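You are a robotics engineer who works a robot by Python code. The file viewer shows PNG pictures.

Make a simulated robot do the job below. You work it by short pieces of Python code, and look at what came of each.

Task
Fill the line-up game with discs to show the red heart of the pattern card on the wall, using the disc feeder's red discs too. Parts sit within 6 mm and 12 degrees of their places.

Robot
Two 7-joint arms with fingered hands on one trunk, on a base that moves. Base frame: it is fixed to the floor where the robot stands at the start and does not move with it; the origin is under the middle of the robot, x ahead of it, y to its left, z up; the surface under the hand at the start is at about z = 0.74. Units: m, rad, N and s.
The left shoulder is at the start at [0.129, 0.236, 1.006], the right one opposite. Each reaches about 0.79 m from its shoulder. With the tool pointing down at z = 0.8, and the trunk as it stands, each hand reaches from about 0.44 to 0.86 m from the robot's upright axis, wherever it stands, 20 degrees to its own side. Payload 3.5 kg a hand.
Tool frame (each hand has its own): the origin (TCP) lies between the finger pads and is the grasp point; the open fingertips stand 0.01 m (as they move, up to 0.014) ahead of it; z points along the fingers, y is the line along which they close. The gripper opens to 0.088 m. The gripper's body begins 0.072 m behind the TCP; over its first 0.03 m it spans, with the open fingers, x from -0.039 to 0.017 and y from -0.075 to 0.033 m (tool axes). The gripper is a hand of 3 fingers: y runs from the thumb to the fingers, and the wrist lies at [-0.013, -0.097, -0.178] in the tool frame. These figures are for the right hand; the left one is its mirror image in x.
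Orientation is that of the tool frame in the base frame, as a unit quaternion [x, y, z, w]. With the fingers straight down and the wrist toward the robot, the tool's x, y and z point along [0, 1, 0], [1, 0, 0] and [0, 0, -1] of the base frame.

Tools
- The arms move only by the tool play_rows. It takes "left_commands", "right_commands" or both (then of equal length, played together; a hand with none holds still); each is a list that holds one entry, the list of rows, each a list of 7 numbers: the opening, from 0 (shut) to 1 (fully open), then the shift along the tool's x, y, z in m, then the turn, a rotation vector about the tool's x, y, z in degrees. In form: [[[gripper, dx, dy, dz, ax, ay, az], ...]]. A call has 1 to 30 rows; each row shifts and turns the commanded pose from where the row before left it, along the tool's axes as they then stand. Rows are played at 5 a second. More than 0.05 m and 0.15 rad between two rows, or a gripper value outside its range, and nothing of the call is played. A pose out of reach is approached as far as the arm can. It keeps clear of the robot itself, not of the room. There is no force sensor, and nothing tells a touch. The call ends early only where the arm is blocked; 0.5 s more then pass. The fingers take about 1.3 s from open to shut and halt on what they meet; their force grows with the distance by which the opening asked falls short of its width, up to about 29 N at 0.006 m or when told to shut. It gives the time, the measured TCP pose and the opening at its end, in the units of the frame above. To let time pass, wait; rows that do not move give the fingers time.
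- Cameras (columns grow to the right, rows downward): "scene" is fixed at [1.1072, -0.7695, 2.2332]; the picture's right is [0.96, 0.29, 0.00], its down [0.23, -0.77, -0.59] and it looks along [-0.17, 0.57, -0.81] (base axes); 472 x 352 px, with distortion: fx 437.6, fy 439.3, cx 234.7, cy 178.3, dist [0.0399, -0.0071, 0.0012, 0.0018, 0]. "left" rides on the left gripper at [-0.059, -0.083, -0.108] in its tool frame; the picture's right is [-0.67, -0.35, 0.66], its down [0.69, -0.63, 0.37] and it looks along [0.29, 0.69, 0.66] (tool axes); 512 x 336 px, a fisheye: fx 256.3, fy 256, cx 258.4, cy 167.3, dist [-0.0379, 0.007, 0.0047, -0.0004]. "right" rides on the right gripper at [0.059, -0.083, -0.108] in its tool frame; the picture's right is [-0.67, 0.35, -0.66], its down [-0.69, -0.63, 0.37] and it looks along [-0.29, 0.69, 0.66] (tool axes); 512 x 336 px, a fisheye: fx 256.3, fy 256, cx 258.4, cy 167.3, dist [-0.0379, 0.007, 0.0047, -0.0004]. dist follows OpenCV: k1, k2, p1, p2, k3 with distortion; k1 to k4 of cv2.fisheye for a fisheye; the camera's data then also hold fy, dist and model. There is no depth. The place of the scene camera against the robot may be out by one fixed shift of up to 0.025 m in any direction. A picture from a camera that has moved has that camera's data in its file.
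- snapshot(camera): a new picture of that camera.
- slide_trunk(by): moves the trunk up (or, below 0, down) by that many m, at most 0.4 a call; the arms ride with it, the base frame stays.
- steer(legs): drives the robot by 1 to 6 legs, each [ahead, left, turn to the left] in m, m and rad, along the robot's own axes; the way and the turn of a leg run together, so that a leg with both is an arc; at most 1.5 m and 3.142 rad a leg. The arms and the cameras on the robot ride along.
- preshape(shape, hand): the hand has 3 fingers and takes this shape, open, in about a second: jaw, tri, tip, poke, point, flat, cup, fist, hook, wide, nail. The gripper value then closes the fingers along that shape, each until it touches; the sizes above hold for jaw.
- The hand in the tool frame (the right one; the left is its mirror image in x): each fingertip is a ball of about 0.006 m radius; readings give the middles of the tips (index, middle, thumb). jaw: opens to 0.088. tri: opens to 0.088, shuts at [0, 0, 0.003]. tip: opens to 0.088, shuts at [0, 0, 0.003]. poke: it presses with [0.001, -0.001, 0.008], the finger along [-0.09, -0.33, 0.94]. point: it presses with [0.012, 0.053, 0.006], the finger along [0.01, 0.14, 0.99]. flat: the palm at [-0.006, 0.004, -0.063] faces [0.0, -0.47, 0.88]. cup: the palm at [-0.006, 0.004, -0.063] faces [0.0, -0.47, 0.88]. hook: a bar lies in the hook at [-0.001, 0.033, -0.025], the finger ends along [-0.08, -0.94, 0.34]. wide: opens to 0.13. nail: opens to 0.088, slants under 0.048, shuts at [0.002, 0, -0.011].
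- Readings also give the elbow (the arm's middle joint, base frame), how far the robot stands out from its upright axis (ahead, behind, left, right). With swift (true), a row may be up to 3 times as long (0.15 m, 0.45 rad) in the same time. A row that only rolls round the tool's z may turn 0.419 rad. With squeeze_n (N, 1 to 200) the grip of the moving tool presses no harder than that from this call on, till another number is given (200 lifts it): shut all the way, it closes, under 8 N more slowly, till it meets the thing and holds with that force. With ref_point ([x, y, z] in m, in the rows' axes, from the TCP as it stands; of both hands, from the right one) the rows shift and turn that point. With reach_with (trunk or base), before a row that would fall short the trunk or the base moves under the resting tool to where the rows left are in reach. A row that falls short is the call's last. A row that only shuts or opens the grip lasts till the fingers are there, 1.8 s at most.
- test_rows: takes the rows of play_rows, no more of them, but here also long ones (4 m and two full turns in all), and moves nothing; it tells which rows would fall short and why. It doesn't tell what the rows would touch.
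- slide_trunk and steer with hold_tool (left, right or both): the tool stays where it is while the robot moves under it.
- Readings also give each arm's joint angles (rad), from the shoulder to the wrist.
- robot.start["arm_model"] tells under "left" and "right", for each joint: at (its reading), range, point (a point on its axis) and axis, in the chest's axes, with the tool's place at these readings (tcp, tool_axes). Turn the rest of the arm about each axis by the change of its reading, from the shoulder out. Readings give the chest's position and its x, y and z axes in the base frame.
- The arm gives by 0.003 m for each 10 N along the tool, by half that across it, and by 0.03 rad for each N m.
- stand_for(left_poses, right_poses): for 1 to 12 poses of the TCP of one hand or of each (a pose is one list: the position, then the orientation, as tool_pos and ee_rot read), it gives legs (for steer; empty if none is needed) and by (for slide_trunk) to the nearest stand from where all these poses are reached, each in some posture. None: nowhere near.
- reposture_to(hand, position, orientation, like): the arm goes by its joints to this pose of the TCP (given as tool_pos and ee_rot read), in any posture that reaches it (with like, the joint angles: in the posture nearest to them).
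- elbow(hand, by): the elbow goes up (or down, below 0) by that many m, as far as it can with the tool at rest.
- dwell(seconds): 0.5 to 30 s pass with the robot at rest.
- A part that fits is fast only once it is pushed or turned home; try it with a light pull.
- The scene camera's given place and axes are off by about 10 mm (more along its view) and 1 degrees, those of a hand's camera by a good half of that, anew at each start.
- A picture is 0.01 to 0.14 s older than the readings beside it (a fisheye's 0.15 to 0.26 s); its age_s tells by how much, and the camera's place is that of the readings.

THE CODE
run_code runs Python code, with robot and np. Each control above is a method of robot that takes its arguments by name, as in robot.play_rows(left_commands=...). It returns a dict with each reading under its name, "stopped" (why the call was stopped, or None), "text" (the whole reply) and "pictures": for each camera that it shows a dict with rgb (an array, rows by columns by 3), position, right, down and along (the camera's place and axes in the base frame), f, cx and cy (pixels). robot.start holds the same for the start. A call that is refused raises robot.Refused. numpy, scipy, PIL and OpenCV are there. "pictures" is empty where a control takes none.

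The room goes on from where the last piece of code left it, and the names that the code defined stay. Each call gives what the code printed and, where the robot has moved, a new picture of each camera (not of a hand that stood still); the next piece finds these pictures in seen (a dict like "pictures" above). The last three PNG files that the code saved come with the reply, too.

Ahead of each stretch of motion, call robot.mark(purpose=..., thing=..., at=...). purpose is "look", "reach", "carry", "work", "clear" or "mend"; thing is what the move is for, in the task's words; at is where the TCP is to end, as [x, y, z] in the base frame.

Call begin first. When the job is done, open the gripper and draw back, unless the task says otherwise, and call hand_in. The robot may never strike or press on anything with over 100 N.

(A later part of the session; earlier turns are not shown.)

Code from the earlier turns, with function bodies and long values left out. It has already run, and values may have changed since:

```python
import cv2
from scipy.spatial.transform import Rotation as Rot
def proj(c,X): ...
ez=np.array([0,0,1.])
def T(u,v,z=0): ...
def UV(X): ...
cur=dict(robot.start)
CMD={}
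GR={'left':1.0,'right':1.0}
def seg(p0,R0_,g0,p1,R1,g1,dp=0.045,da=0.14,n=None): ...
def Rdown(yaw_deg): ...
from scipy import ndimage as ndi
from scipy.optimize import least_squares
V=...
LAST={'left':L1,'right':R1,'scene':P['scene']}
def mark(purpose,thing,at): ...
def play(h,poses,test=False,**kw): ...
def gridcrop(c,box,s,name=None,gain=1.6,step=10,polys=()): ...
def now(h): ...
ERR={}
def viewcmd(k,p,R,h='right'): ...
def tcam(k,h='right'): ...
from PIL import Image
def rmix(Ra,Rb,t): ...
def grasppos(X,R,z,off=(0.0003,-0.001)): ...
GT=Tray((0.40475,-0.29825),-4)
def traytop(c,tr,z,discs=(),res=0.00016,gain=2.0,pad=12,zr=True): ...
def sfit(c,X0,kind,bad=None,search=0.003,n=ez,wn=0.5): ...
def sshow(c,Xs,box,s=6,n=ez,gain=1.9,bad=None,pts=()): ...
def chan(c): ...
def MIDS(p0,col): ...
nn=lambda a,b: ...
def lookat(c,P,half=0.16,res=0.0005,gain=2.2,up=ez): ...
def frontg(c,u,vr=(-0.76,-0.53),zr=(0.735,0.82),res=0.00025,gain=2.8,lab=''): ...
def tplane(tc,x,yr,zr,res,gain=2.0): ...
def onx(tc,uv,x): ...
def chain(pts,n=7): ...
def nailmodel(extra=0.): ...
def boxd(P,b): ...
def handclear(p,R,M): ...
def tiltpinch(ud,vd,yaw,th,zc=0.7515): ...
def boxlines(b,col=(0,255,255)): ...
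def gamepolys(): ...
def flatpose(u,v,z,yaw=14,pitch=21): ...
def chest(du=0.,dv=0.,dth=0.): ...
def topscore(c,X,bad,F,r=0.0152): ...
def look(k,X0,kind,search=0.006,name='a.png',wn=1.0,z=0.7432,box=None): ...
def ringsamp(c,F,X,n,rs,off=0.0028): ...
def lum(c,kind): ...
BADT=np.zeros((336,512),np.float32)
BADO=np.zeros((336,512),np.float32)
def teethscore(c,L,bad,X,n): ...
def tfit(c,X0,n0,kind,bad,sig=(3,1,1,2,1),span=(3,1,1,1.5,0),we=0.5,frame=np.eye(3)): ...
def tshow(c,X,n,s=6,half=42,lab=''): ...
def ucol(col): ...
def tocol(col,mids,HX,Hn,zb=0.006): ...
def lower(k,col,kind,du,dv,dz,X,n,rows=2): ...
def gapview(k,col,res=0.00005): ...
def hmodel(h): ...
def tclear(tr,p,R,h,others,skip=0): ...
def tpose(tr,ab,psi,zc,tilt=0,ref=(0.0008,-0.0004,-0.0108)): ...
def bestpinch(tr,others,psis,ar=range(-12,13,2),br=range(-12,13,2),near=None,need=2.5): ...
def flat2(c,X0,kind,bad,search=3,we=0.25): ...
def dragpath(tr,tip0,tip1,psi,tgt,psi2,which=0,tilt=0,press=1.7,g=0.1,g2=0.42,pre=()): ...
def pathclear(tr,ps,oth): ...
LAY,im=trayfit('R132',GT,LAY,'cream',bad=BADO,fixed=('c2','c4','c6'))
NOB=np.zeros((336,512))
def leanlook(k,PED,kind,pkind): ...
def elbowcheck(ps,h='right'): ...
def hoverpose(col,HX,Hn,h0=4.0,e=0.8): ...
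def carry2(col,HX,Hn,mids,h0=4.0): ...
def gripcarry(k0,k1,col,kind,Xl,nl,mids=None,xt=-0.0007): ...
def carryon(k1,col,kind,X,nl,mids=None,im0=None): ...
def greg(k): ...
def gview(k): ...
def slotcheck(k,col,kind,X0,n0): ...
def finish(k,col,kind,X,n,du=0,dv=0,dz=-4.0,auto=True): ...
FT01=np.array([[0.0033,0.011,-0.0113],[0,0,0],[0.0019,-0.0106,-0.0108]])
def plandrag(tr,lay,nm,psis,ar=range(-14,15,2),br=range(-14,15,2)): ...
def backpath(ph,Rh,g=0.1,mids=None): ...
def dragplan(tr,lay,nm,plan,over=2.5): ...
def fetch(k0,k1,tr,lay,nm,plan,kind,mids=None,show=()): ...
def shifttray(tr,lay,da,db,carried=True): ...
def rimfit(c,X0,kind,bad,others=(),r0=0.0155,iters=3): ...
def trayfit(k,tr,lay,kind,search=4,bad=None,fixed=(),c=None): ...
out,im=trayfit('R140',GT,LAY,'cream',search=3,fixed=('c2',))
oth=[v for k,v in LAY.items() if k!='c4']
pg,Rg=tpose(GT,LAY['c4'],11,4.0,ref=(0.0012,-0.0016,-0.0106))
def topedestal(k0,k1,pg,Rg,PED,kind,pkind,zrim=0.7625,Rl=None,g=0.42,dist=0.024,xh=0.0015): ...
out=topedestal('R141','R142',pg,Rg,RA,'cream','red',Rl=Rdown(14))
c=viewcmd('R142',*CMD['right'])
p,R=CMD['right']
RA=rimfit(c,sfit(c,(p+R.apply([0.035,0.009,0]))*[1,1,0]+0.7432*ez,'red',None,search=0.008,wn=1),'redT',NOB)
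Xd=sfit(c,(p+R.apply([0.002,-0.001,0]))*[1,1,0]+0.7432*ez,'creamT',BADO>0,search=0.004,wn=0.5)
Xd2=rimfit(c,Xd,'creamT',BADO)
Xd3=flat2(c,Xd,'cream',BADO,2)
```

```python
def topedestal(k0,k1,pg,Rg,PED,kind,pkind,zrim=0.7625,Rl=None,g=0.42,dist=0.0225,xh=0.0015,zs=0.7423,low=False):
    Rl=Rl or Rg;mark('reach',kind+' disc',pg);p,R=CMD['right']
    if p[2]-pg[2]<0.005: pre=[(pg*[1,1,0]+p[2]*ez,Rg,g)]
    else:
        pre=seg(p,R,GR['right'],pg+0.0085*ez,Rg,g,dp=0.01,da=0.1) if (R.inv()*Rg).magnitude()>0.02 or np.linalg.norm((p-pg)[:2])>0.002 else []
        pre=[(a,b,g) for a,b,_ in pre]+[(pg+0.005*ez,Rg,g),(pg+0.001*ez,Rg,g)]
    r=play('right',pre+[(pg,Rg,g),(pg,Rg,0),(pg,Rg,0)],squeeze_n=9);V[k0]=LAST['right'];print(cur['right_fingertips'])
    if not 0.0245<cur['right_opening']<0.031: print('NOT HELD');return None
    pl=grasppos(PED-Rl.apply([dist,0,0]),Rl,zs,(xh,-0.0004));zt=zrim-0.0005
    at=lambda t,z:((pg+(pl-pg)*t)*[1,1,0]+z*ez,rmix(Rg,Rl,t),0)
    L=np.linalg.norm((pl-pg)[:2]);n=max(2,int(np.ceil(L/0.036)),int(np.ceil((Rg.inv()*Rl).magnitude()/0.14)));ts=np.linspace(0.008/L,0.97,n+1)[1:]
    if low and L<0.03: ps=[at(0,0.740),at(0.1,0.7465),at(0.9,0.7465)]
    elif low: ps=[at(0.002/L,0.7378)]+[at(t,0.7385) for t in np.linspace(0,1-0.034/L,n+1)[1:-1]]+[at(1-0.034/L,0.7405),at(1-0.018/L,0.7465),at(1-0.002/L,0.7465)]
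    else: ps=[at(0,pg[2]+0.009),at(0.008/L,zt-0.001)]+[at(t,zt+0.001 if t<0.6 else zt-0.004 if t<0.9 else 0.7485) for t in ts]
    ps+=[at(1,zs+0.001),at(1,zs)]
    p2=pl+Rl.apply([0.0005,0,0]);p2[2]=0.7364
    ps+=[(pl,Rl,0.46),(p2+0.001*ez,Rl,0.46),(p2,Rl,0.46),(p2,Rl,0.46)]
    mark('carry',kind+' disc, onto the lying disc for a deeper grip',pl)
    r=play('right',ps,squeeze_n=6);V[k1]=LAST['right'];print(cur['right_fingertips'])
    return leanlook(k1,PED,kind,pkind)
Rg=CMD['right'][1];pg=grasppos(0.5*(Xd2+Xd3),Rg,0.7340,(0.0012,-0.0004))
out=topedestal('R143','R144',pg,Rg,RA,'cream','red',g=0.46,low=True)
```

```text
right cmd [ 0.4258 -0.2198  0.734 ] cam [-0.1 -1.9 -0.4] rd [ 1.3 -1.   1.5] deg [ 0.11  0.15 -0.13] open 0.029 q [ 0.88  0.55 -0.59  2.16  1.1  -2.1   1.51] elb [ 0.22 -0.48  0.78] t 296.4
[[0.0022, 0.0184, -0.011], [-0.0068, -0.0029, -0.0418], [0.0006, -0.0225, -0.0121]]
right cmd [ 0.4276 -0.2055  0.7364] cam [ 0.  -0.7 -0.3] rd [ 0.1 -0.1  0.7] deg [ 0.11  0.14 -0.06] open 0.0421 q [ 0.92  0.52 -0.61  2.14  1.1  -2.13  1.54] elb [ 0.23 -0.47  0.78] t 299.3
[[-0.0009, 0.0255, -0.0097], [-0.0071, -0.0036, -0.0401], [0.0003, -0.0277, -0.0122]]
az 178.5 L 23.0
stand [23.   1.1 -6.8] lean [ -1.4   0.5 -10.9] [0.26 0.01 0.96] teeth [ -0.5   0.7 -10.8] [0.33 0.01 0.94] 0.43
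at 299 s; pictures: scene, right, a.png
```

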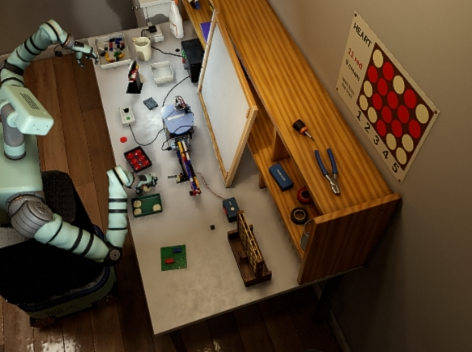

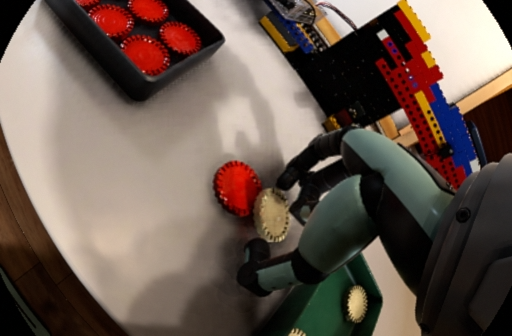

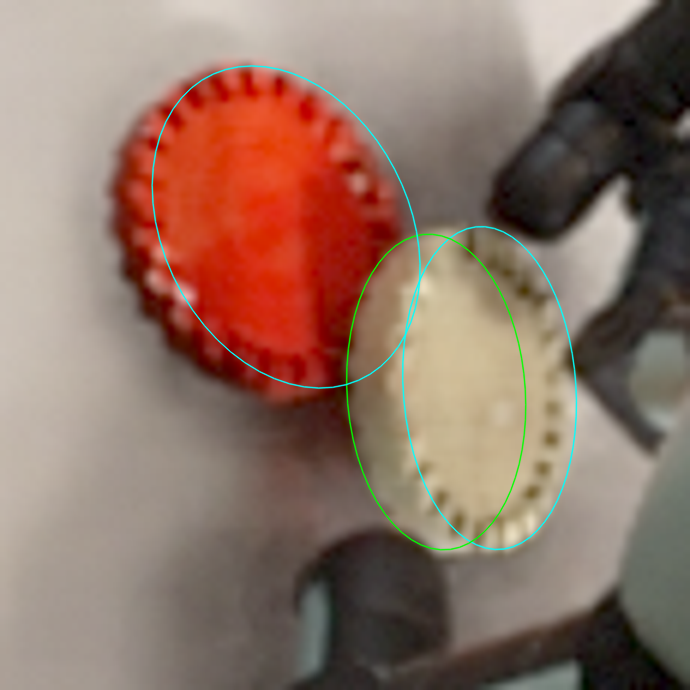

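```python
def gripcarry(k0,k1,col,kind,Xl,nl,mids=None,xt=0.0):
    p,R=CMD['right'];d=np.array([Xl[0]-xt,Xl[1]+0.0002,0.]);rows=[]
    if abs(d[0])>0.0008 or abs(d[1])>0.0025:
        p=p+R.apply(d);rows=[(p+0.0004*ez,R,GR['right']),(p,R,GR['right'])]
    mark('reach',kind+' disc, deeper grip',p)
    r=play('right',rows+[(p,R,0)]*2,squeeze_n=6);V[k0]=LAST['right'];tc=tcam(k0)
    X,n,sc=tfit(tc,np.array([0.0003,-0.0005,-0.0102]),nl,kind,BADT,sig=(5,3,0.7,0.8,0.8),span=(3,1,0,0,0));f=np.array(cur['right_fingertips']);off=X[0]-f[[0,2],0].mean()
    print('gripped',np.round(X*1000,1),np.round(n,2),cur['right_fingertips'],'off %.1f'%(off*1000))
    im0=cv2.resize(tshow(tc,X,n,4),(336,336))
    if not(0.0245<cur['right_opening']<0.031 and -0.0033<off<0.0006): print('CHECK GRIP');Image.fromarray(im0).save('a.png');return None
    return carryon(k1,col,kind,X,nl,mids,im0)
def carryon(k1,col,kind,X,nl,mids=None,im0=None):
    HX=np.array([X[0]-0.0012,-0.0002,-0.0098]);Hn=nn(nl[0]-0.02,nl[1]-0.02)
    ps,p1,R1=carry2(col,HX,Hn,mids or MIDS(CMD['right'][0],col),h0=5.5)
    if elbowcheck(ps)<0.072: print('ELBOW');return None
    mark('carry',kind+' disc to column %d'%col,p1)
    r=play('right',ps,squeeze_n=4.5);V[k1]=LAST['right'];X,n,bot,tip,im=slotcheck(k1,col,kind,HX,Hn);print('lands at %.1f'%(bot[0]+0.9*bot[2]))
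    Image.fromarray(np.hstack(([im0] if im0 is not None else [])+[im])).save('a.png');return X,n,bot,tip
RA=out[2];out2=gripcarry('R145','R146',1,'cream',out[0],out[1])
```

```text
right cmd [ 0.4286 -0.2067  0.7364] cam [ 0.7 -1.9 -0.6] rd [0.4 1.4 1.7] deg [ 0.09  0.14 -0.06] open 0.0269 q [ 0.92  0.52 -0.6   2.13  1.1  -2.12  1.53] elb [ 0.23 -0.47  0.78] t 301.1
gripped [ -0.1  -0.4 -10. ] [0.28 0.02 0.96] [[0.0001, 0.0175, -0.011], [-0.0074, -0.0033, -0.0445], [0.001, -0.0218, -0.0107]] off -0.7
arm axis to table 0.095 at row 17 [ 0.26 -0.46  0.81] end elbow [ 0.29 -0.45  0.84] miss 0.0000 joint room 0.19
right cmd [ 0.7242 -0.5717  0.9428] cam [ 2.9 -0.6 -0.9] rd [2.7 0.1 0.3] deg [-0.26 -0.09 -0.07] open 0.026 q [ 1.2   0.43  0.29  1.23 -0.26 -1.12  2.33] elb [ 0.29 -0.44  0.84] t 306.1
R146 disc [ -1.7   1.3 -10.1] [0.27 0.01 0.96] tips [[1.3, 17.6, -10.3], [1.3, -21.8, -12.0]] | vs slot: bottom [-3.2 -2.9  3.7] tips [-3.9  0.6 22.6] n [ 1.   -0.03  0.03] tcp-cmd [ 1.7 -2.2 -1.1] 23 [-1.  -0.8 -0.7]
lands at 0.2
at 306 s; pictures: scene, right, a.png
```

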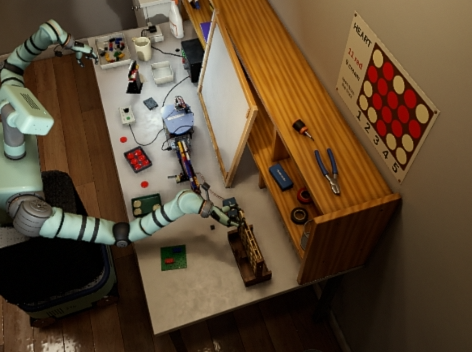

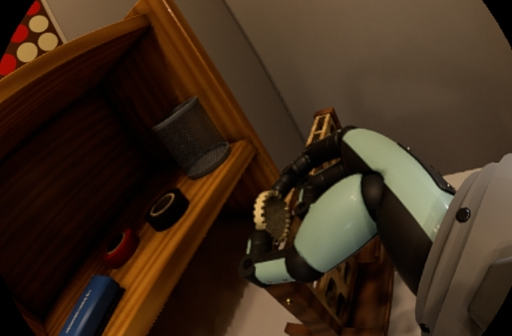

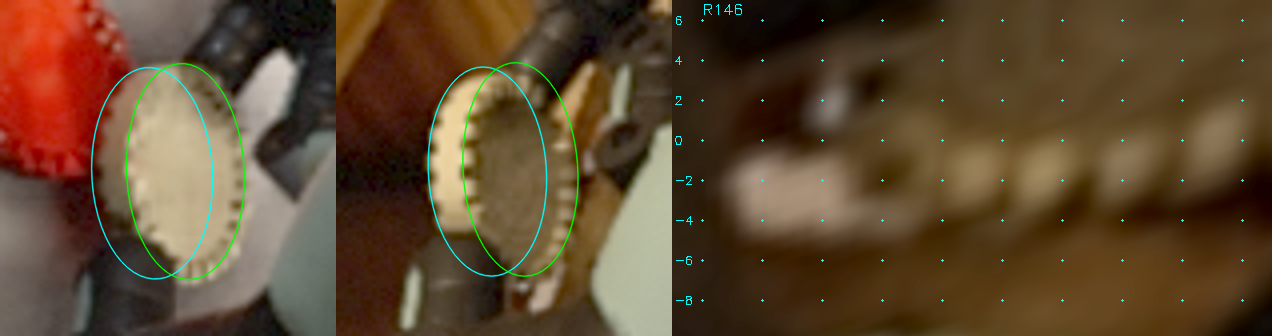

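```python
def enter(k,col,kind,X,n,h0,de,dv,slope=0.87):
    p,R=CMD['right'];f0=np.array(cur['right_fingertips']);z0=ERR['right'][-1];D=h0+0.8
    at=lambda t,extra=0:(p+T(slope*D*t+de*min(1,1.6*t),dv*min(1,1.6*t),-D*t-extra)/1000,R,0)
    ps=[at(0.45),at(1),at(1,1.8),at(1,1.8)];mark('carry',kind+' disc into column %d'%col,ps[-1][0])
    play('right',ps);V[k]=LAST['right'];X1,n1,bot,tip,im=slotcheck(k,col,kind,X,n);f1=np.array(cur['right_fingertips']);z1=ERR['right'][-1]
    d=((f1-f0)[[0,2],0].mean()*1000,(X1[0]-X[0])*1000,500*(z1[2]+z1[5]-z0[2]-z0[5]));ok=d[0]<0.35 and d[1]<0.9 and d[2]<1.7
    print('tips, disc, arm gave',np.round(d,1),'free',ok);Image.fromarray(im).save('b.png')
    if ok: return finish(k+'f',col,kind,X1,n1,-0.2,0,-4.0)
    return X1,n1,False
X,n_,ok=enter('R147',1,'cream',out2[0],out2[1],3.9,1.2,1.5)
```

```text
right cmd [ 0.7295 -0.5702  0.9363] cam [1.1 0.9 0.1] rd [1.3 0.8 0.6] deg [-0.23 -0.04 -0.08] open 0.026 q [ 1.2   0.44  0.26  1.2  -0.27 -1.11  2.37] elb [ 0.3  -0.45  0.85] t 307.7
R147 disc [-1.6  1.4 -9.9] [0.29 0.02 0.96] tips [[1.3, 17.6, -10.3], [1.3, -21.8, -12.0]] | vs slot: bottom [ 1.  -1.4 -2.4] tips [-0.1  2.2 16.4] n [ 1.   -0.02  0.04] tcp-cmd [ 0.2 -2.  -0.9] 24 [-0.9 -1.7 -1.1]
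tips, disc, arm gave [0.  0.1 0.7] free True
right cmd [ 0.7293 -0.5702  0.9323] cam [ 1.1  0.5 -0.6] rd [2.7 0.2 0.6] deg [-0.33 -0.01  0.01] open 0.026 q [ 1.19  0.44  0.26  1.2  -0.27 -1.1   2.37] elb [ 0.29 -0.45  0.85] t 308.4
R147f disc [-1.3  1.1 -9.9] [0.31 0.01 0.95] tips [[1.3, 17.6, -10.3], [1.3, -21.8, -12.0]] | vs slot: bottom [ 2.5 -4.5 -6.2] tips [ 0.7 -1.1 12.2] n [ 1.   -0.02  0.07] tcp-cmd [ 1.3 -5.3 -1. ] 27 [-0.6 -4.5 -0.8]
tips, disc, arm gave [ 0.   0.4 -0.4] free True
{1: ['c', 'c'], 2: ['c'], 3: ['r', 'r', 'r'], 4: ['c'], 5: []}
at 310 s; pictures: scene, right, b.png, a.png
```

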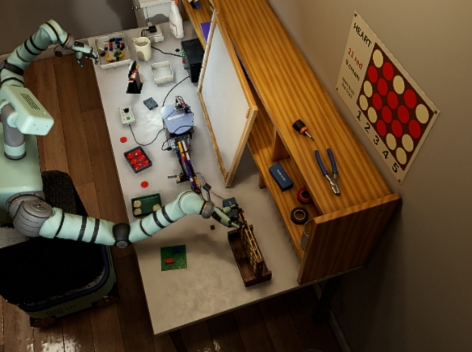

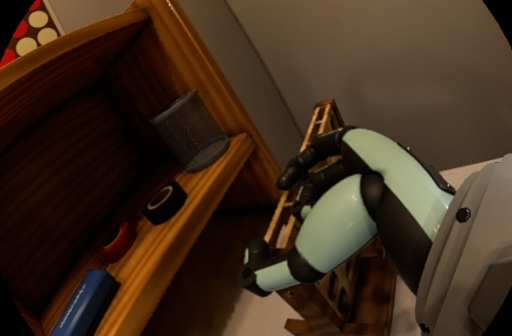

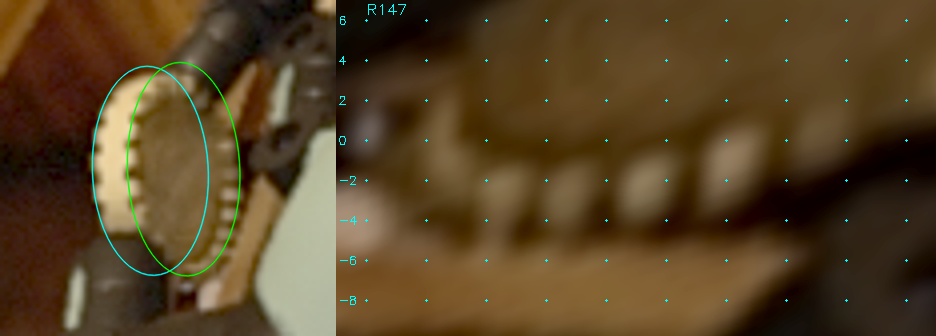

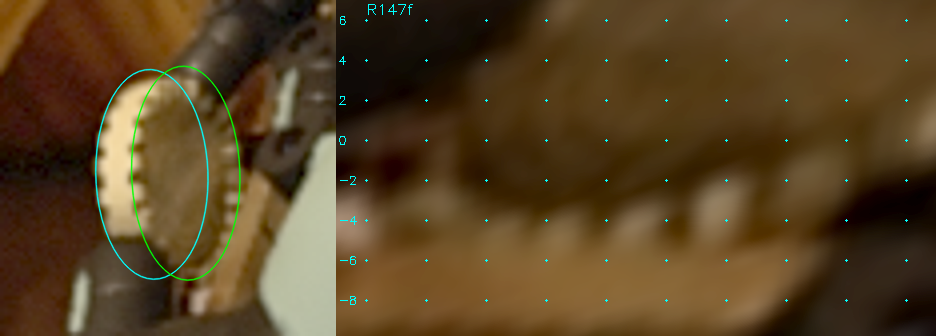

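```python
LAY.pop('c4',None);PL={}
for nm in LAY:
    try: PL[nm]=plandrag(GT,LAY,nm,(10,15,20,25,30),range(-14,15,3),range(-12,13,3))
    except Exception as e: print(nm,e)
```

```text
c2 (1.3, 2.4, (10, 6), 15, 0, 0, array([-4.2,  4.2]))
c5 (3.6, 1.1, (7, 12), 15, 2, 0, array([6., 0.]))
c6 (3.6, 0.4, (-5, -6), 30, 2, 0, array([6., 0.]))
at 310 s; pictures: none, as the robot has not moved
```

```python
def fetch(k0,k1,tr,lay,nm,plan,kind,mids=None,show=(),press=1.0,go=True):
    t0,t1=dragplan(tr,lay,nm,plan);X1,psi,which,tilt,off=plan
    ph,Rh=tpose(tr,t0,psi,30,tilt,FT01[which])
    if go:
        ps=backpath(ph,Rh,0.1,mids)[:-1]
        if elbowcheck(ps)<0.072: print('ELBOW');return
        mark('reach',kind+' disc in the tray',ph);play('right',ps,squeeze_n=9);V[k0]=LAST['right']
    ps=dragpath(tr,t0,t1,psi,X1,psi,which,tilt,press=press);mark('work','draw a %s disc to the middle of the tray'%kind,ps[-7][0])
    play('right',ps);V[k1]=LAST['right'];print(cur['right_fingertips']);lay[nm]=X1
    out,im=trayfit(k1,tr,lay,kind,search=6,fixed=[k for k in lay if k!=nm and k not in show]);lay.update(out);Image.fromarray(im).save('a.png')
    for d in(-5,0,5): print('clear',psi+d,tclear(tr,*tpose(tr,lay[nm],psi+d,5.8),25,[v for k,v in lay.items() if k!=nm]))
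fetch('R148','R149',GT,LAY,'c5',PL['c5'],'cream',show=('c6',))
```

```text
arm axis to table 0.102 at row 1 [ 0.27 -0.47  0.82] end elbow [ 0.21 -0.54  0.81] miss 0.0000 joint room 0.11
right cmd [ 0.3866 -0.2738  0.7644] cam [-1.6  0.3 -0.8] rd [-0.5  0.3  1.1] deg [-0.18  0.09  0.04] open 0.0086 q [ 0.86  0.79 -0.55  2.4   1.33 -2.22  1.74] elb [ 0.21 -0.55  0.81] t 314.0
right cmd [ 0.4131 -0.2835  0.7499] cam [ 1.3 -0.5 -1. ] rd [-0.  -1.1 -0.2] deg [-0.09  0.1   0.03] open 0.0347 q [ 0.83  0.78 -0.51  2.3   1.22 -2.06  1.56] elb [ 0.21 -0.55  0.81] t 317.2
[[0.0013, 0.0239, -0.0095], [-0.0074, -0.0031, -0.0401], [0.0014, -0.025, -0.0103]]
{'c2': (36.5, -21), 'c5': (1.7, 15.0), 'c6': (-38.4, -22.5)}
clear 10 [7.0, 14.2, 10.1]
clear 15 [3.7, 16.0, 7.2]
clear 20 [0.7, 17.9, 4.6]
at 317 s; pictures: scene, right, a.png
```

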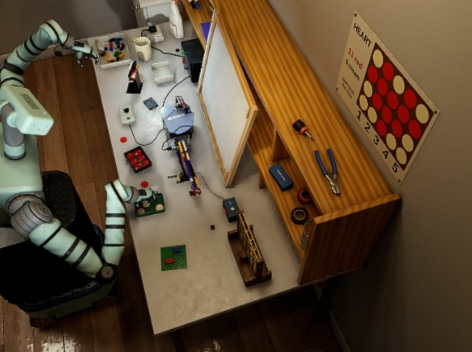

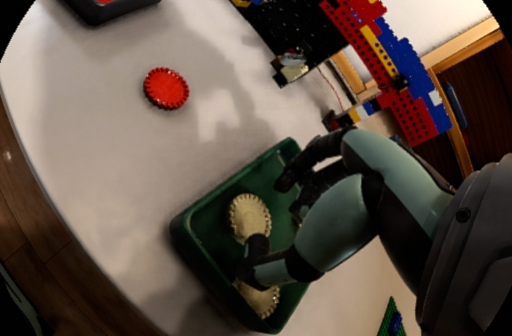

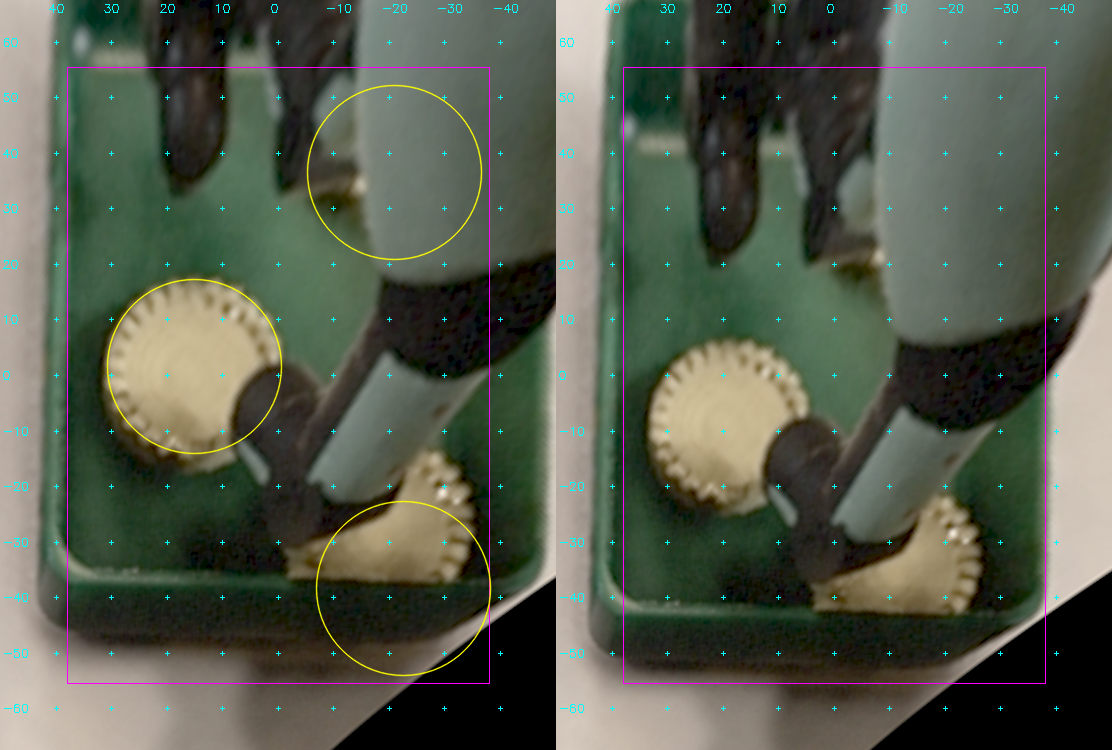

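```python
Xc5=GT.P(*LAY['c5']);shifttray(GT,LAY,12.3,2.2);GT.yaw-=0.8;LAY['c5']=tuple(GT.ab(Xc5));LAY['c6']=(-38.9,-19.8);print(LAY,GT.c)
plan=((3,11),12,2,0,np.array([0.,0.]));t0,t1=dragplan(GT,LAY,'c5',plan,3.0)
ps=dragpath(GT,t0,t1,12,plan[0],12,2,0,press=0.6,g=0.25);ps=[(p,R,0.25 if i<len(ps)-4 else g) for i,(p,R,g) in enumerate(ps)]
f25=np.array([0.0015,-0.0165,-0.011]);fc=np.array(cur['right_fingertips']);sh_=Rdown(GT.yaw+12).apply(fc[2]-f25)
ps=[(p+sh_*(1 if i<len(ps)-4 else 0.5 if i==len(ps)-4 else 0),R,g) for i,(p,R,g) in enumerate(ps)]
print([np.round(GT.ab(p),0).tolist()+[round(p[2],4),round(g,2)] for p,R,g in ps],pathclear(GT,ps,[]))
mark('work','draw a cream disc to the middle of the tray',ps[-7][0]);play('right',ps);V['R150']=LAST['right'];LAY['c5']=plan[0]
out,im=trayfit('R150',GT,LAY,'cream',search=7,fixed=('c2','c6'));LAY.update(out);Image.fromarray(im).save('a.png')
for psi in(7,12,17): print('clear',psi,tclear(GT,*tpose(GT,LAY['c5'],psi,5.8),25,[v for k,v in LAY.items() if k!='c5']))
```

```text
{'c2': (36.5, -21), 'c5': (np.float64(-10.777682662839664), np.float64(12.650753195724167)), 'c6': (-38.9, -19.8)} [ 0.41715326 -0.29290218]
[[-4.0, 11.0, np.float64(0.7502), 0.25], [6.0, 15.0, np.float64(0.7512), 0.25], [6.0, 15.0, np.float64(0.7462), 0.25], [6.0, 15.0, np.float64(0.7456), 0.25], [8.0, 14.0, np.float64(0.7456), 0.25], [14.0, 14.0, np.float64(0.7456), 0.25], [22.0, 13.0, np.float64(0.7456), 0.25], [22.0, 13.0, np.float64(0.7456), 0.25], [22.0, 13.0, np.float64(0.7492), 0.25], [13.0, 11.0, np.float64(0.7496), 0.33], [4.0, 10.0, np.float64(0.7499), 0.42], [4.0, 10.0, np.float64(0.7499), 0.42], [4.0, 10.0, np.float64(0.7499), 0.42]] [10.9, 10.2, 8.2, 8.1, 8.4, 6.5, -1.0, -1.0, 1.6, 5.8, 10.1, 10.1, 10.1]
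right cmd [ 0.4216 -0.2829  0.7499] cam [-0.  -1.   0.2] rd [ 0.6 -0.8  0.6] deg [-0.21  0.18  0.11] open 0.0373 q [ 0.85  0.76 -0.52  2.27  1.22 -2.11  1.64] elb [ 0.21 -0.54  0.81] t 319.9
{'c2': (36.5, -21), 'c5': (-8.6, 12.5), 'c6': (-38.9, -19.8)}
clear 7 [-3.5, 14.9, 6.8]
clear 12 [-2.9, 16.3, 4.2]
clear 17 [-2.0, 18.0, 1.7]
at 320 s; pictures: scene, right, a.png
```

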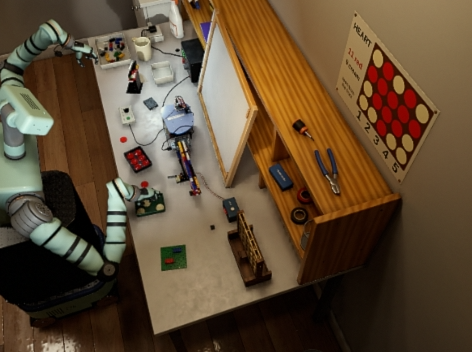

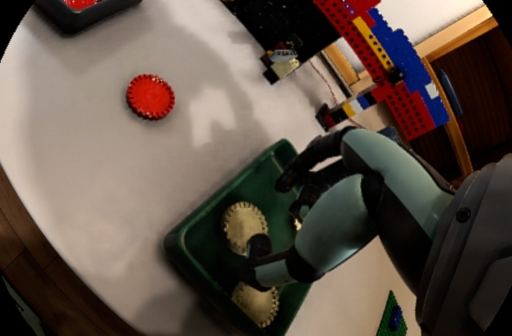

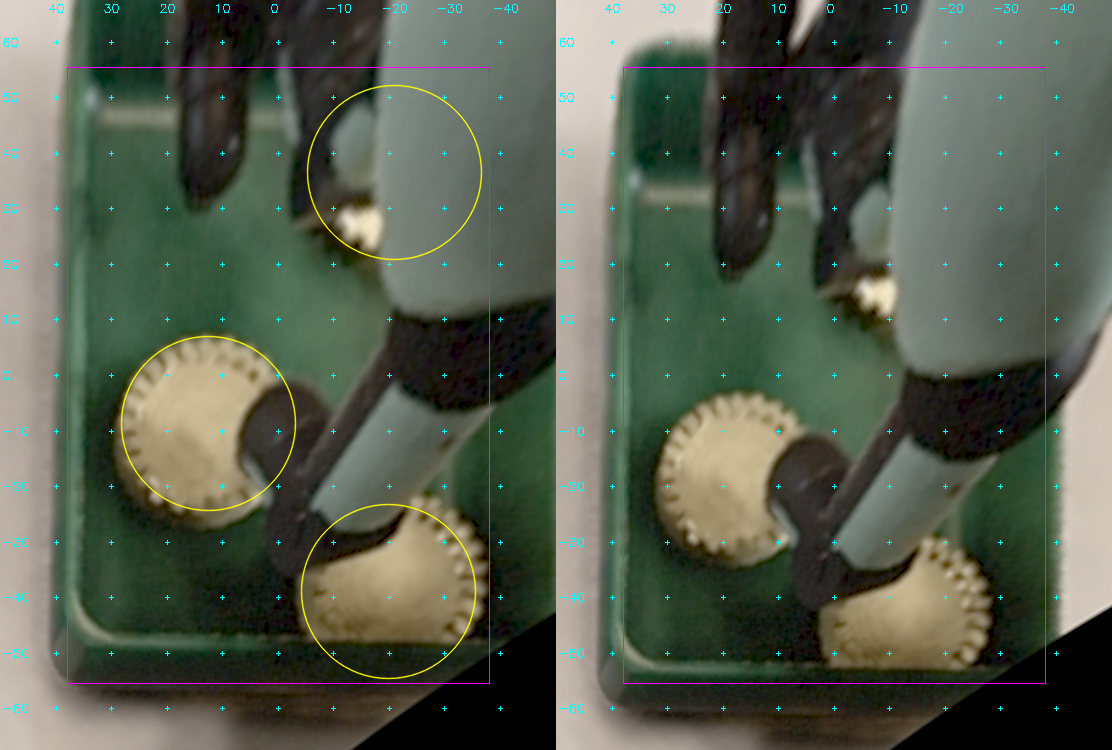

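```python
Xc5=GT.P(*LAY['c5']);shifttray(GT,LAY,2.3,-0.5);LAY['c5']=tuple(GT.ab(Xc5));LAY['c6']=(-38.9,-21.0);a5,b5=LAY['c5'];fth=np.array(cur['right_fingertips'])[2];psi=4;d=np.array([np.cos(np.radians(psi)),np.sin(np.radians(psi))]);X0=np.array([a5,b5])
way=[(-23.0,19,-8),(-23.0,17,-16),(-23.0,13,-22),(-23.0,7.6,-22),(-18,7.4,-17),(-13,7.2,-9),(-8.8,7.2,-3),(-11.5,7.2,0),(-11.5,7.2,0),(-11.5,7.2,0)]
ps=[tpose(GT,X0+s*d,psi,z,t,fth)+(0.42,) for s,z,t in way];print([tclear(GT,p,R,24.5,[LAY['c2'],LAY['c6']]) for p,R,_ in ps])
ps=seg(*now('right'),*ps[0],dp=0.012,da=0.13)[:-1]+ps
mark('work','push a cream disc to the middle of the tray',ps[-1][0]);play('right',ps);V['R151']=LAST['right'];LAY['c5']=tuple(X0+13*d);print(cur['right_fingertips'])
out,im=trayfit('R151',GT,LAY,'cream',search=6,fixed=('c2','c6'));LAY.update(out);Image.fromarray(im).save('a.png')
p,R=CMD['right'];print(np.round(R.inv().apply(GT.P(*LAY['c5'],GT.zf+0.003)-p)*1000,1))
```

```text
[[1.5, 26.5, 15.3], [-3.3, 29.9, 13.9], [-6.6, 31.1, 11.6], [-7.9, 27.8, 10.1], [-3.0, 23.1, 10.2], [4.0, 18.4, 10.8], [8.2, 13.9, 12.0], [7.2, 12.2, 11.9], [7.2, 12.2, 11.9], [7.2, 12.2, 11.9]]
right cmd [ 0.4227 -0.2805  0.7411] cam [ 0.1 -1.2  2.1] rd [0.5 0.9 4.4] deg [-0.46 -0.01  0.15] open 0.0373 q [ 0.86  0.7  -0.55  2.25  1.2  -2.26  1.82] elb [ 0.22 -0.52  0.8 ] t 322.2
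[[0.0013, 0.0239, -0.0095], [-0.0074, -0.0031, -0.0401], [0.0009, -0.0247, -0.0119]]
{'c2': (36.5, -21), 'c5': (-9.5, 15.0), 'c6': (-38.9, -21.0)}
[  2.5 -11.6  -7.1]
at 322 s; pictures: scene, right, a.png
```

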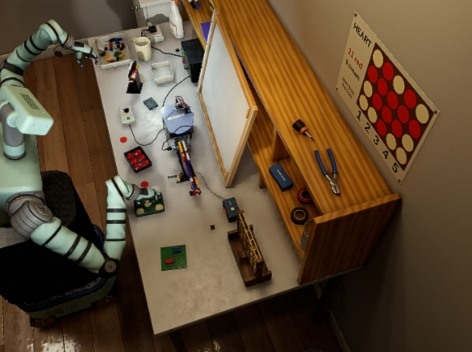

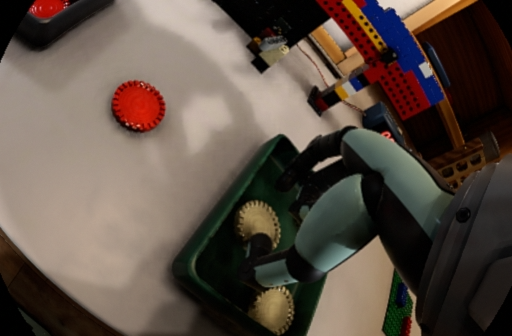

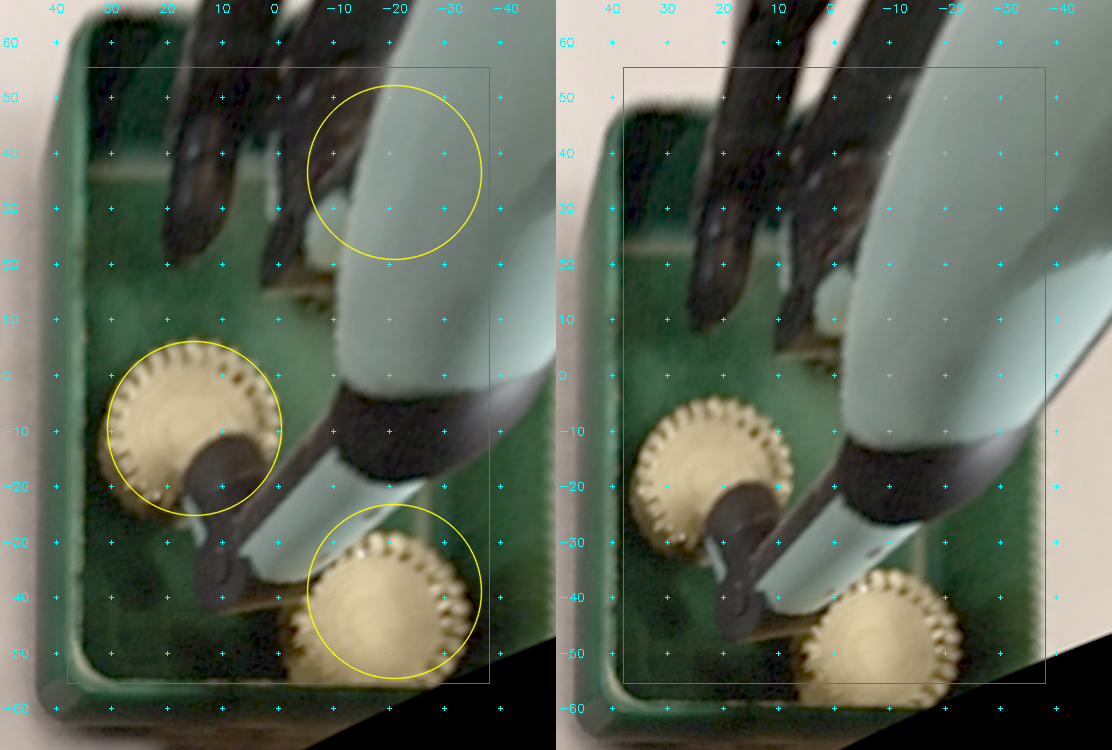

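```python
import inspect
c=viewcmd('R151',*CMD['right'])
im=np.hstack([traytop(c,GT,GT.zf+0.0061,list(LAY.values()),res=0.00018),traytop(c,GT,GT.zr,res=0.00018)])
Image.fromarray(im).save('a.png')
Image.fromarray(cv2.resize(np.clip(255*(V['R151']['rgb']/255.)**(1/1.8),0,255).astype(np.uint8),None,fx=2,fy=2,interpolation=cv2.INTER_CUBIC)).save('b.png')
s=robot.snapshot(camera='scene')['pictures']['scene']
Image.fromarray(cv2.resize(s['rgb'],None,fx=2.5,fy=2.5,interpolation=cv2.INTER_CUBIC)).save('c.png')
print(cur['right_fingertips'],ERR['right'][-1])
```

```text
[[0.0013, 0.0239, -0.0095], [-0.0074, -0.0031, -0.0401], [0.0009, -0.0247, -0.0119]] [ 6.13413140e-05 -1.17201988e-03  2.05464259e-03  5.01373259e-04
  8.80017344e-04  4.40000000e-03 -9.83699370e-03  4.54095415e-04
  4.85728718e-03 -6.25923677e-03 -9.20382811e-04  3.36165494e-04]
at 322 s; pictures: a.png, b.png, c.png
```

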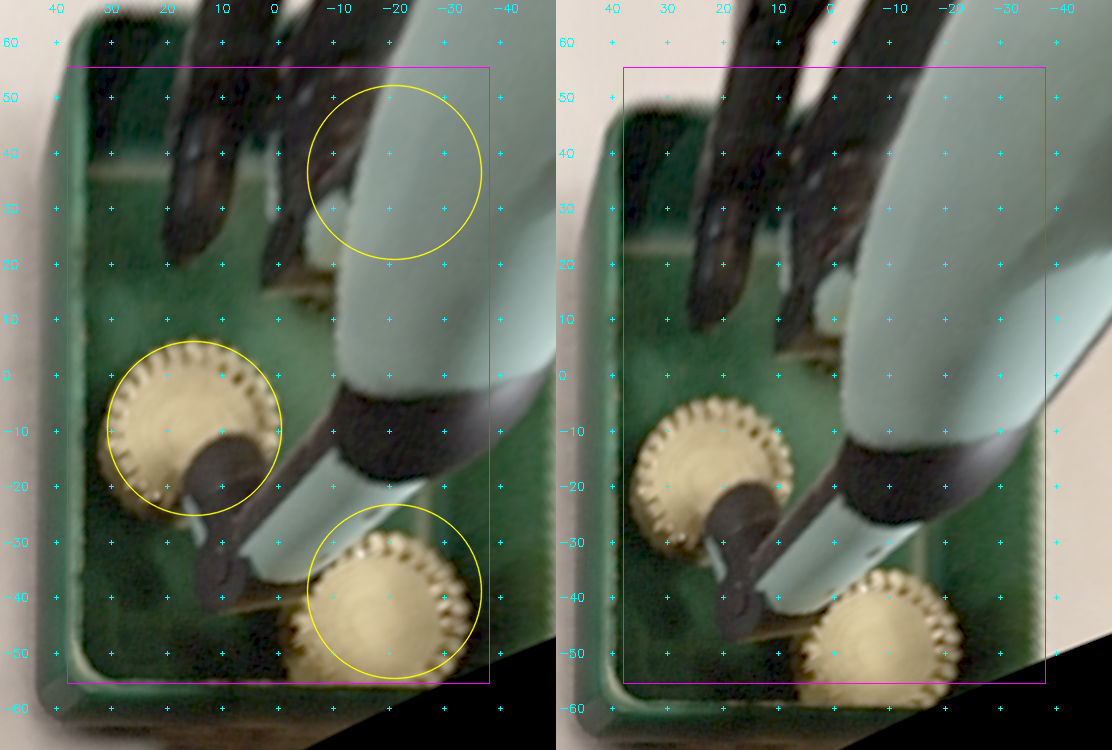

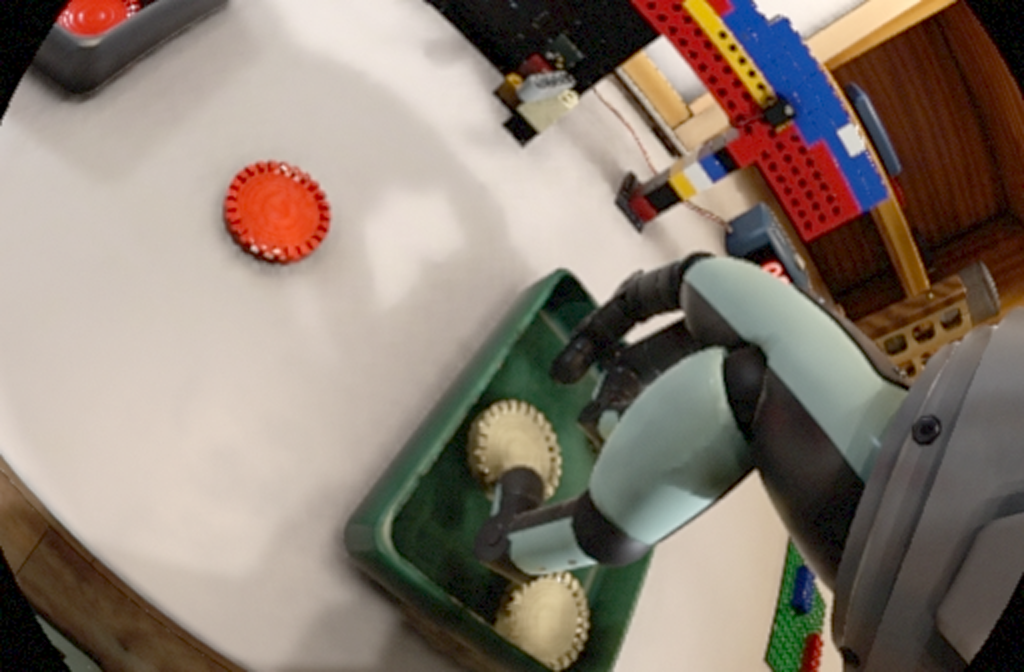

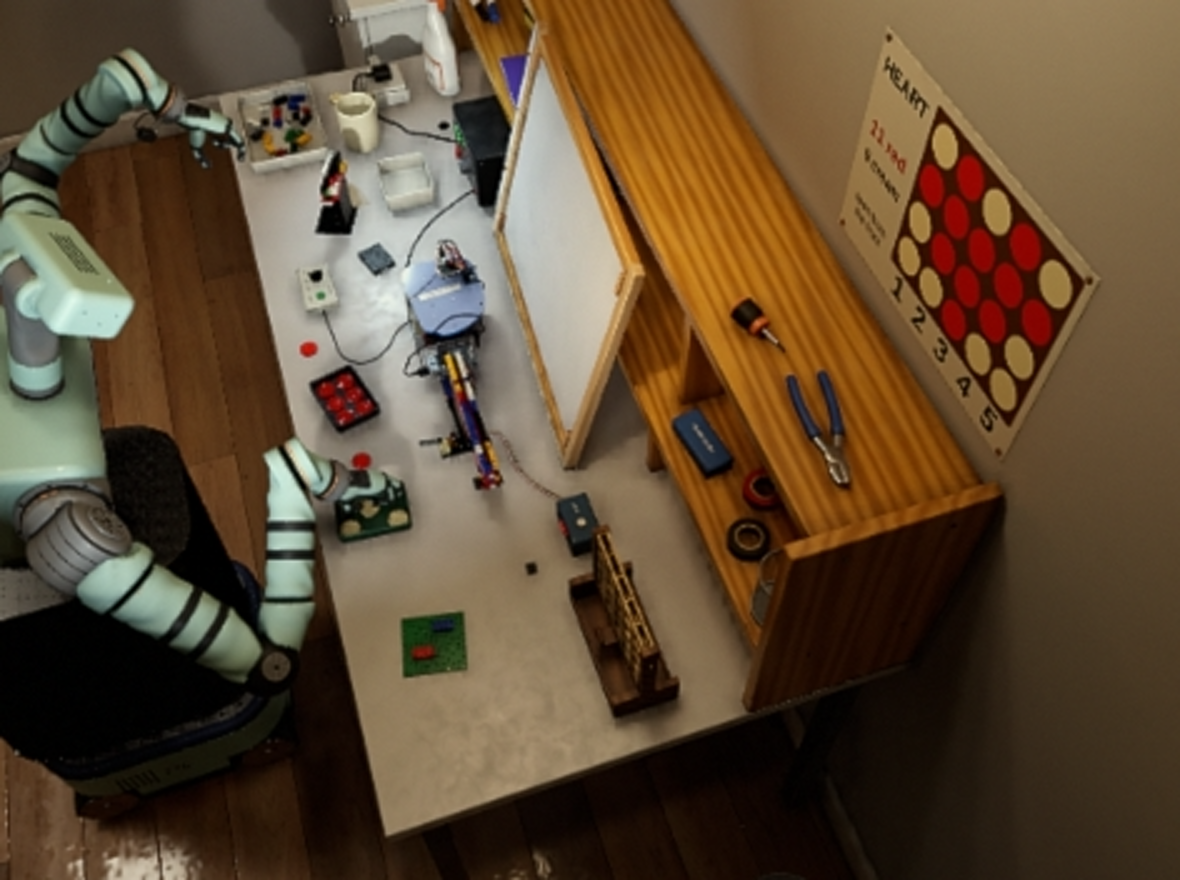

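```python
print(ERR['right'][-4:][0][:6]*1000, ERR['right'][-3][:6]*1000, ERR['right'][-2][:6]*1000)
p,R=CMD['right'];e=ERR['right'][-1]
pm=p+T(0.0002,-0.0003,0.003);Rm=Rot.from_rotvec(T(*(0.5*(e[6:9]+e[9:]))))*R
c=viewcmd('R151',pm,Rm)
shifttray(GT,LAY,-7.5,2.5)
LAY['c5']=(-2,12);LAY['c6']=(-38,-21)
out,im=trayfit('R151',GT,LAY,'cream',search=4,fixed=['c2'],c=c)
Image.fromarray(im).save('a.png');print(GT.c)
```

```text
[-1.57806078  0.26469667 -0.78366598 -0.48430016  0.30987428  1.1       ] [ 1.28569056 -0.47490206 -0.97561058 -0.02773009 -1.07013089 -0.2       ] [-0.00759926 -0.98662799  0.2338668   0.55196541 -0.81945549  0.6       ]
{'c2': (36.5, -21), 'c5': (1.0, 10.5), 'c6': (-34.3, -26.0)}
[ 0.41213885 -0.29047407]
at 322 s; pictures: a.png
```

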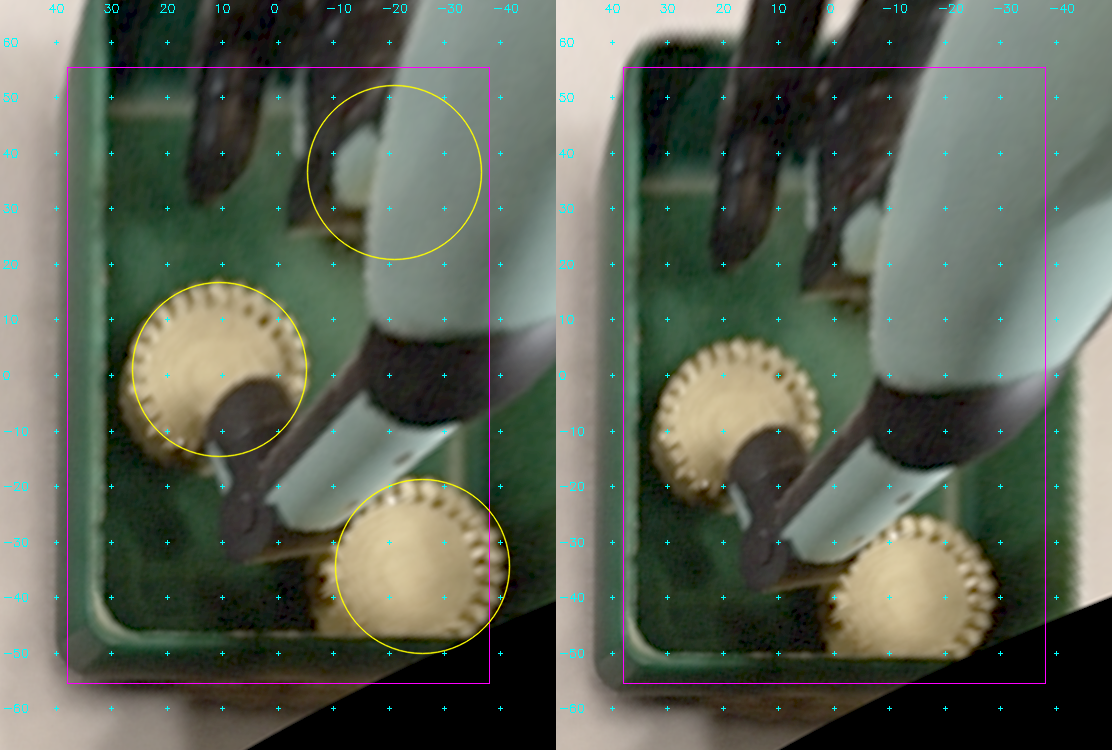

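```python
shifttray(GT,LAY,4,-2.7,carried=False);LAY['c2']=(37.5,-21.5);print(LAY,GT.c)
oth=[LAY['c2'],LAY['c6']]
for psi in(-5,0,4,8,12,16): print(psi,tclear(GT,*tpose(GT,LAY['c5'],psi,5.8),25,oth))
print(GT.ab(CMD['right'][0]),UV(RA))
```

```text
{'c2': (37.5, -21.5), 'c5': (-6, 14.7), 'c6': (-42, -18.3)} [ 0.41589889 -0.29349931]
-5 [-0.9, 13.2, 14.2]
0 [-1.1, 14.3, 11.5]
4 [-1.0, 15.2, 9.2]
8 [-0.8, 16.4, 7.0]
12 [-0.3, 17.7, 4.8]
16 [0.4, 19.0, 2.8]
[ 5.70994294 13.51527138] [ 0.42313995 -0.18296661  0.7432    ]
at 322 s; pictures: none, as the robot has not moved
```

```python
LAY.update(c5=(-3.0,13.2),c6=(-38.3,-22.0));oth=[LAY['c2'],LAY['c6']]
for psi in(-10,-5,0,4,8,12,16,20): print(psi,tclear(GT,*tpose(GT,LAY['c5'],psi,5.8),25,oth))
```

```text
-10 [2.7, 10.2, 18.9]
-5 [2.1, 11.0, 16.3]
0 [1.9, 12.0, 13.5]
4 [2.0, 13.0, 11.3]
8 [2.2, 14.2, 9.0]
12 [2.7, 15.4, 6.8]
16 [3.4, 16.8, 4.6]
20 [2.4, 18.3, 2.7]
at 322 s; pictures: none, as the robot has not moved
```

```python
p,R=CMD['right'];ph,Rh=tpose(GT,LAY['c5'],10,15.0)
print(UV(ph),UV(p))
mark('reach','cream disc in the tray',ph)
ps=[(p+0.007*ez,R,0.42),(ph*[1,1,0]*0.5+p*[1,1,0]*0.5+(p[2]+0.009)*ez,rmix(R,Rh,0.5),0.42),(ph,Rh,0.42),(ph,Rh,0.42),(ph,Rh,0.42)]
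print(pathclear(GT,ps,oth))
play('right',ps);V['R152']=LAST['right']
out,im=trayfit('R152',GT,LAY,'cream',search=4,fixed=['c2']);Image.fromarray(im).save('a.png')
```

```text
[ 0.41448482 -0.28085503  0.7494    ] [ 0.42271974 -0.28050924  0.7411    ]
[7.1, 8.1, 4.6, 4.6, 4.6]
right cmd [ 0.4145 -0.2809  0.7494] cam [-0.5 -0.6 -0.6] rd [1.3 0.8 0.8] deg [-0.22 -0.05 -0.08] open 0.0375 q [ 0.84  0.73 -0.53  2.29  1.22 -2.19  1.71] elb [ 0.21 -0.54  0.8 ] t 323.3
{'c2': (37.5, -21.5), 'c5': (-6.3, 13.3), 'c6': (-37.5, -21.2)}
at 323 s; pictures: scene, right, a.png
```

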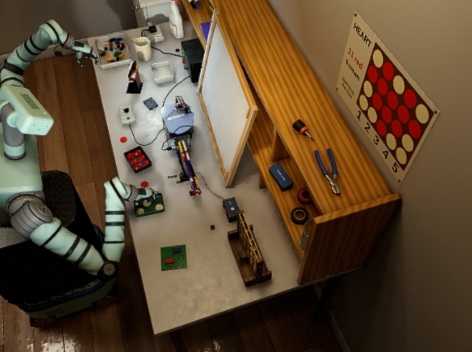

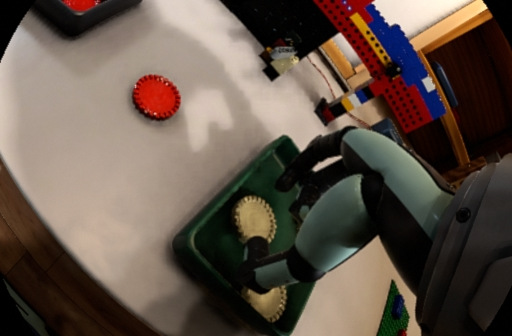

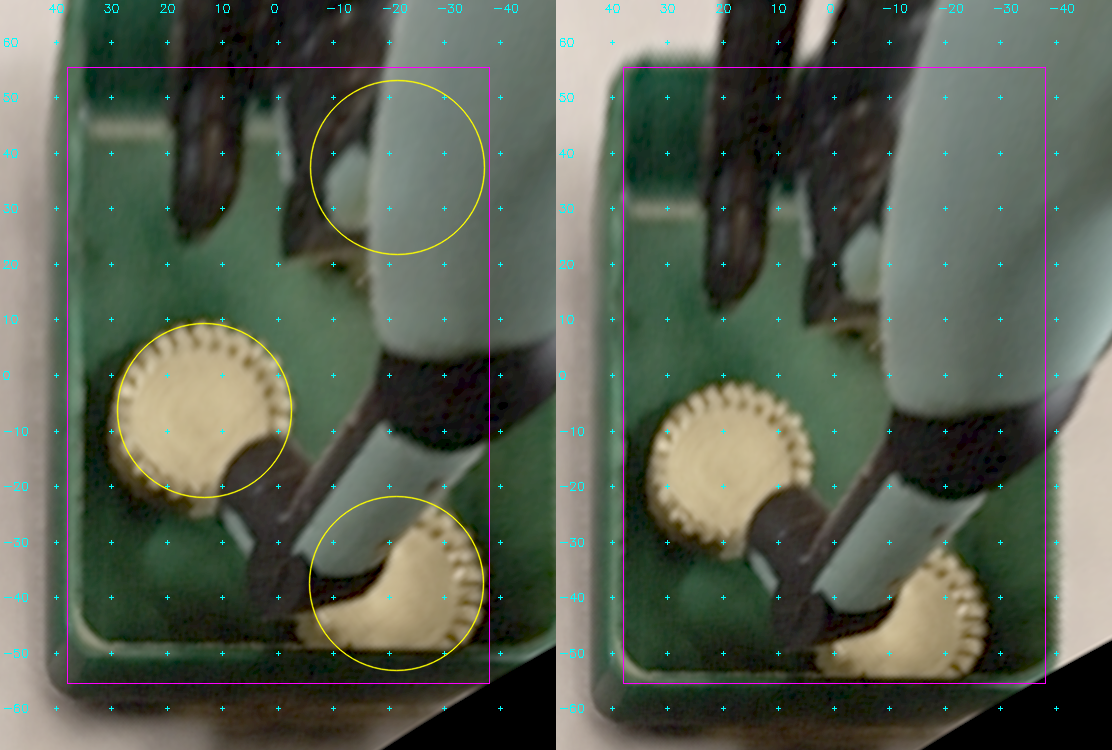

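```python
LAY.update(out);oth=[LAY['c2'],LAY['c6']]
import copy
G2=copy.copy(GT);G2.L=0.108
for psi in(-20,-15,-10,10,14,18,22,26):
    s=''
    for sh in(0,1.5):
        d=np.array([np.cos(np.radians(psi)),np.sin(np.radians(psi))])*sh
        s+=str(tclear(G2,*tpose(GT,np.array(LAY['c5'])+d,psi,5.8),24.3,oth+[LAY['c5']]))
    print(psi,s)
```

```text
-20 [0.6, 6.7, 21.7, 2.3][2.0, 5.9, 21.5, 0.8]
-15 [-0.6, 8.9, 19.6, 2.3][0.9, 8.2, 19.5, 0.8]
-10 [-1.4, 11.3, 17.5, 2.3][0.0, 10.7, 17.4, 0.8]
10 [-1.7, 16.1, 7.4, 2.3][-0.2, 15.7, 7.6, 0.8]
14 [-1.1, 17.4, 5.3, 2.3][0.3, 17.1, 5.5, 0.8]
18 [-0.3, 18.8, 3.2, 2.3][1.1, 18.6, 3.6, 0.8]
22 [0.6, 20.3, 1.4, 2.3][0.8, 20.2, 1.8, 0.8]
26 [-0.8, 21.8, -0.1, 2.3][-1.4, 21.9, 0.4, 0.8]
at 323 s; pictures: none, as the robot has not moved
```

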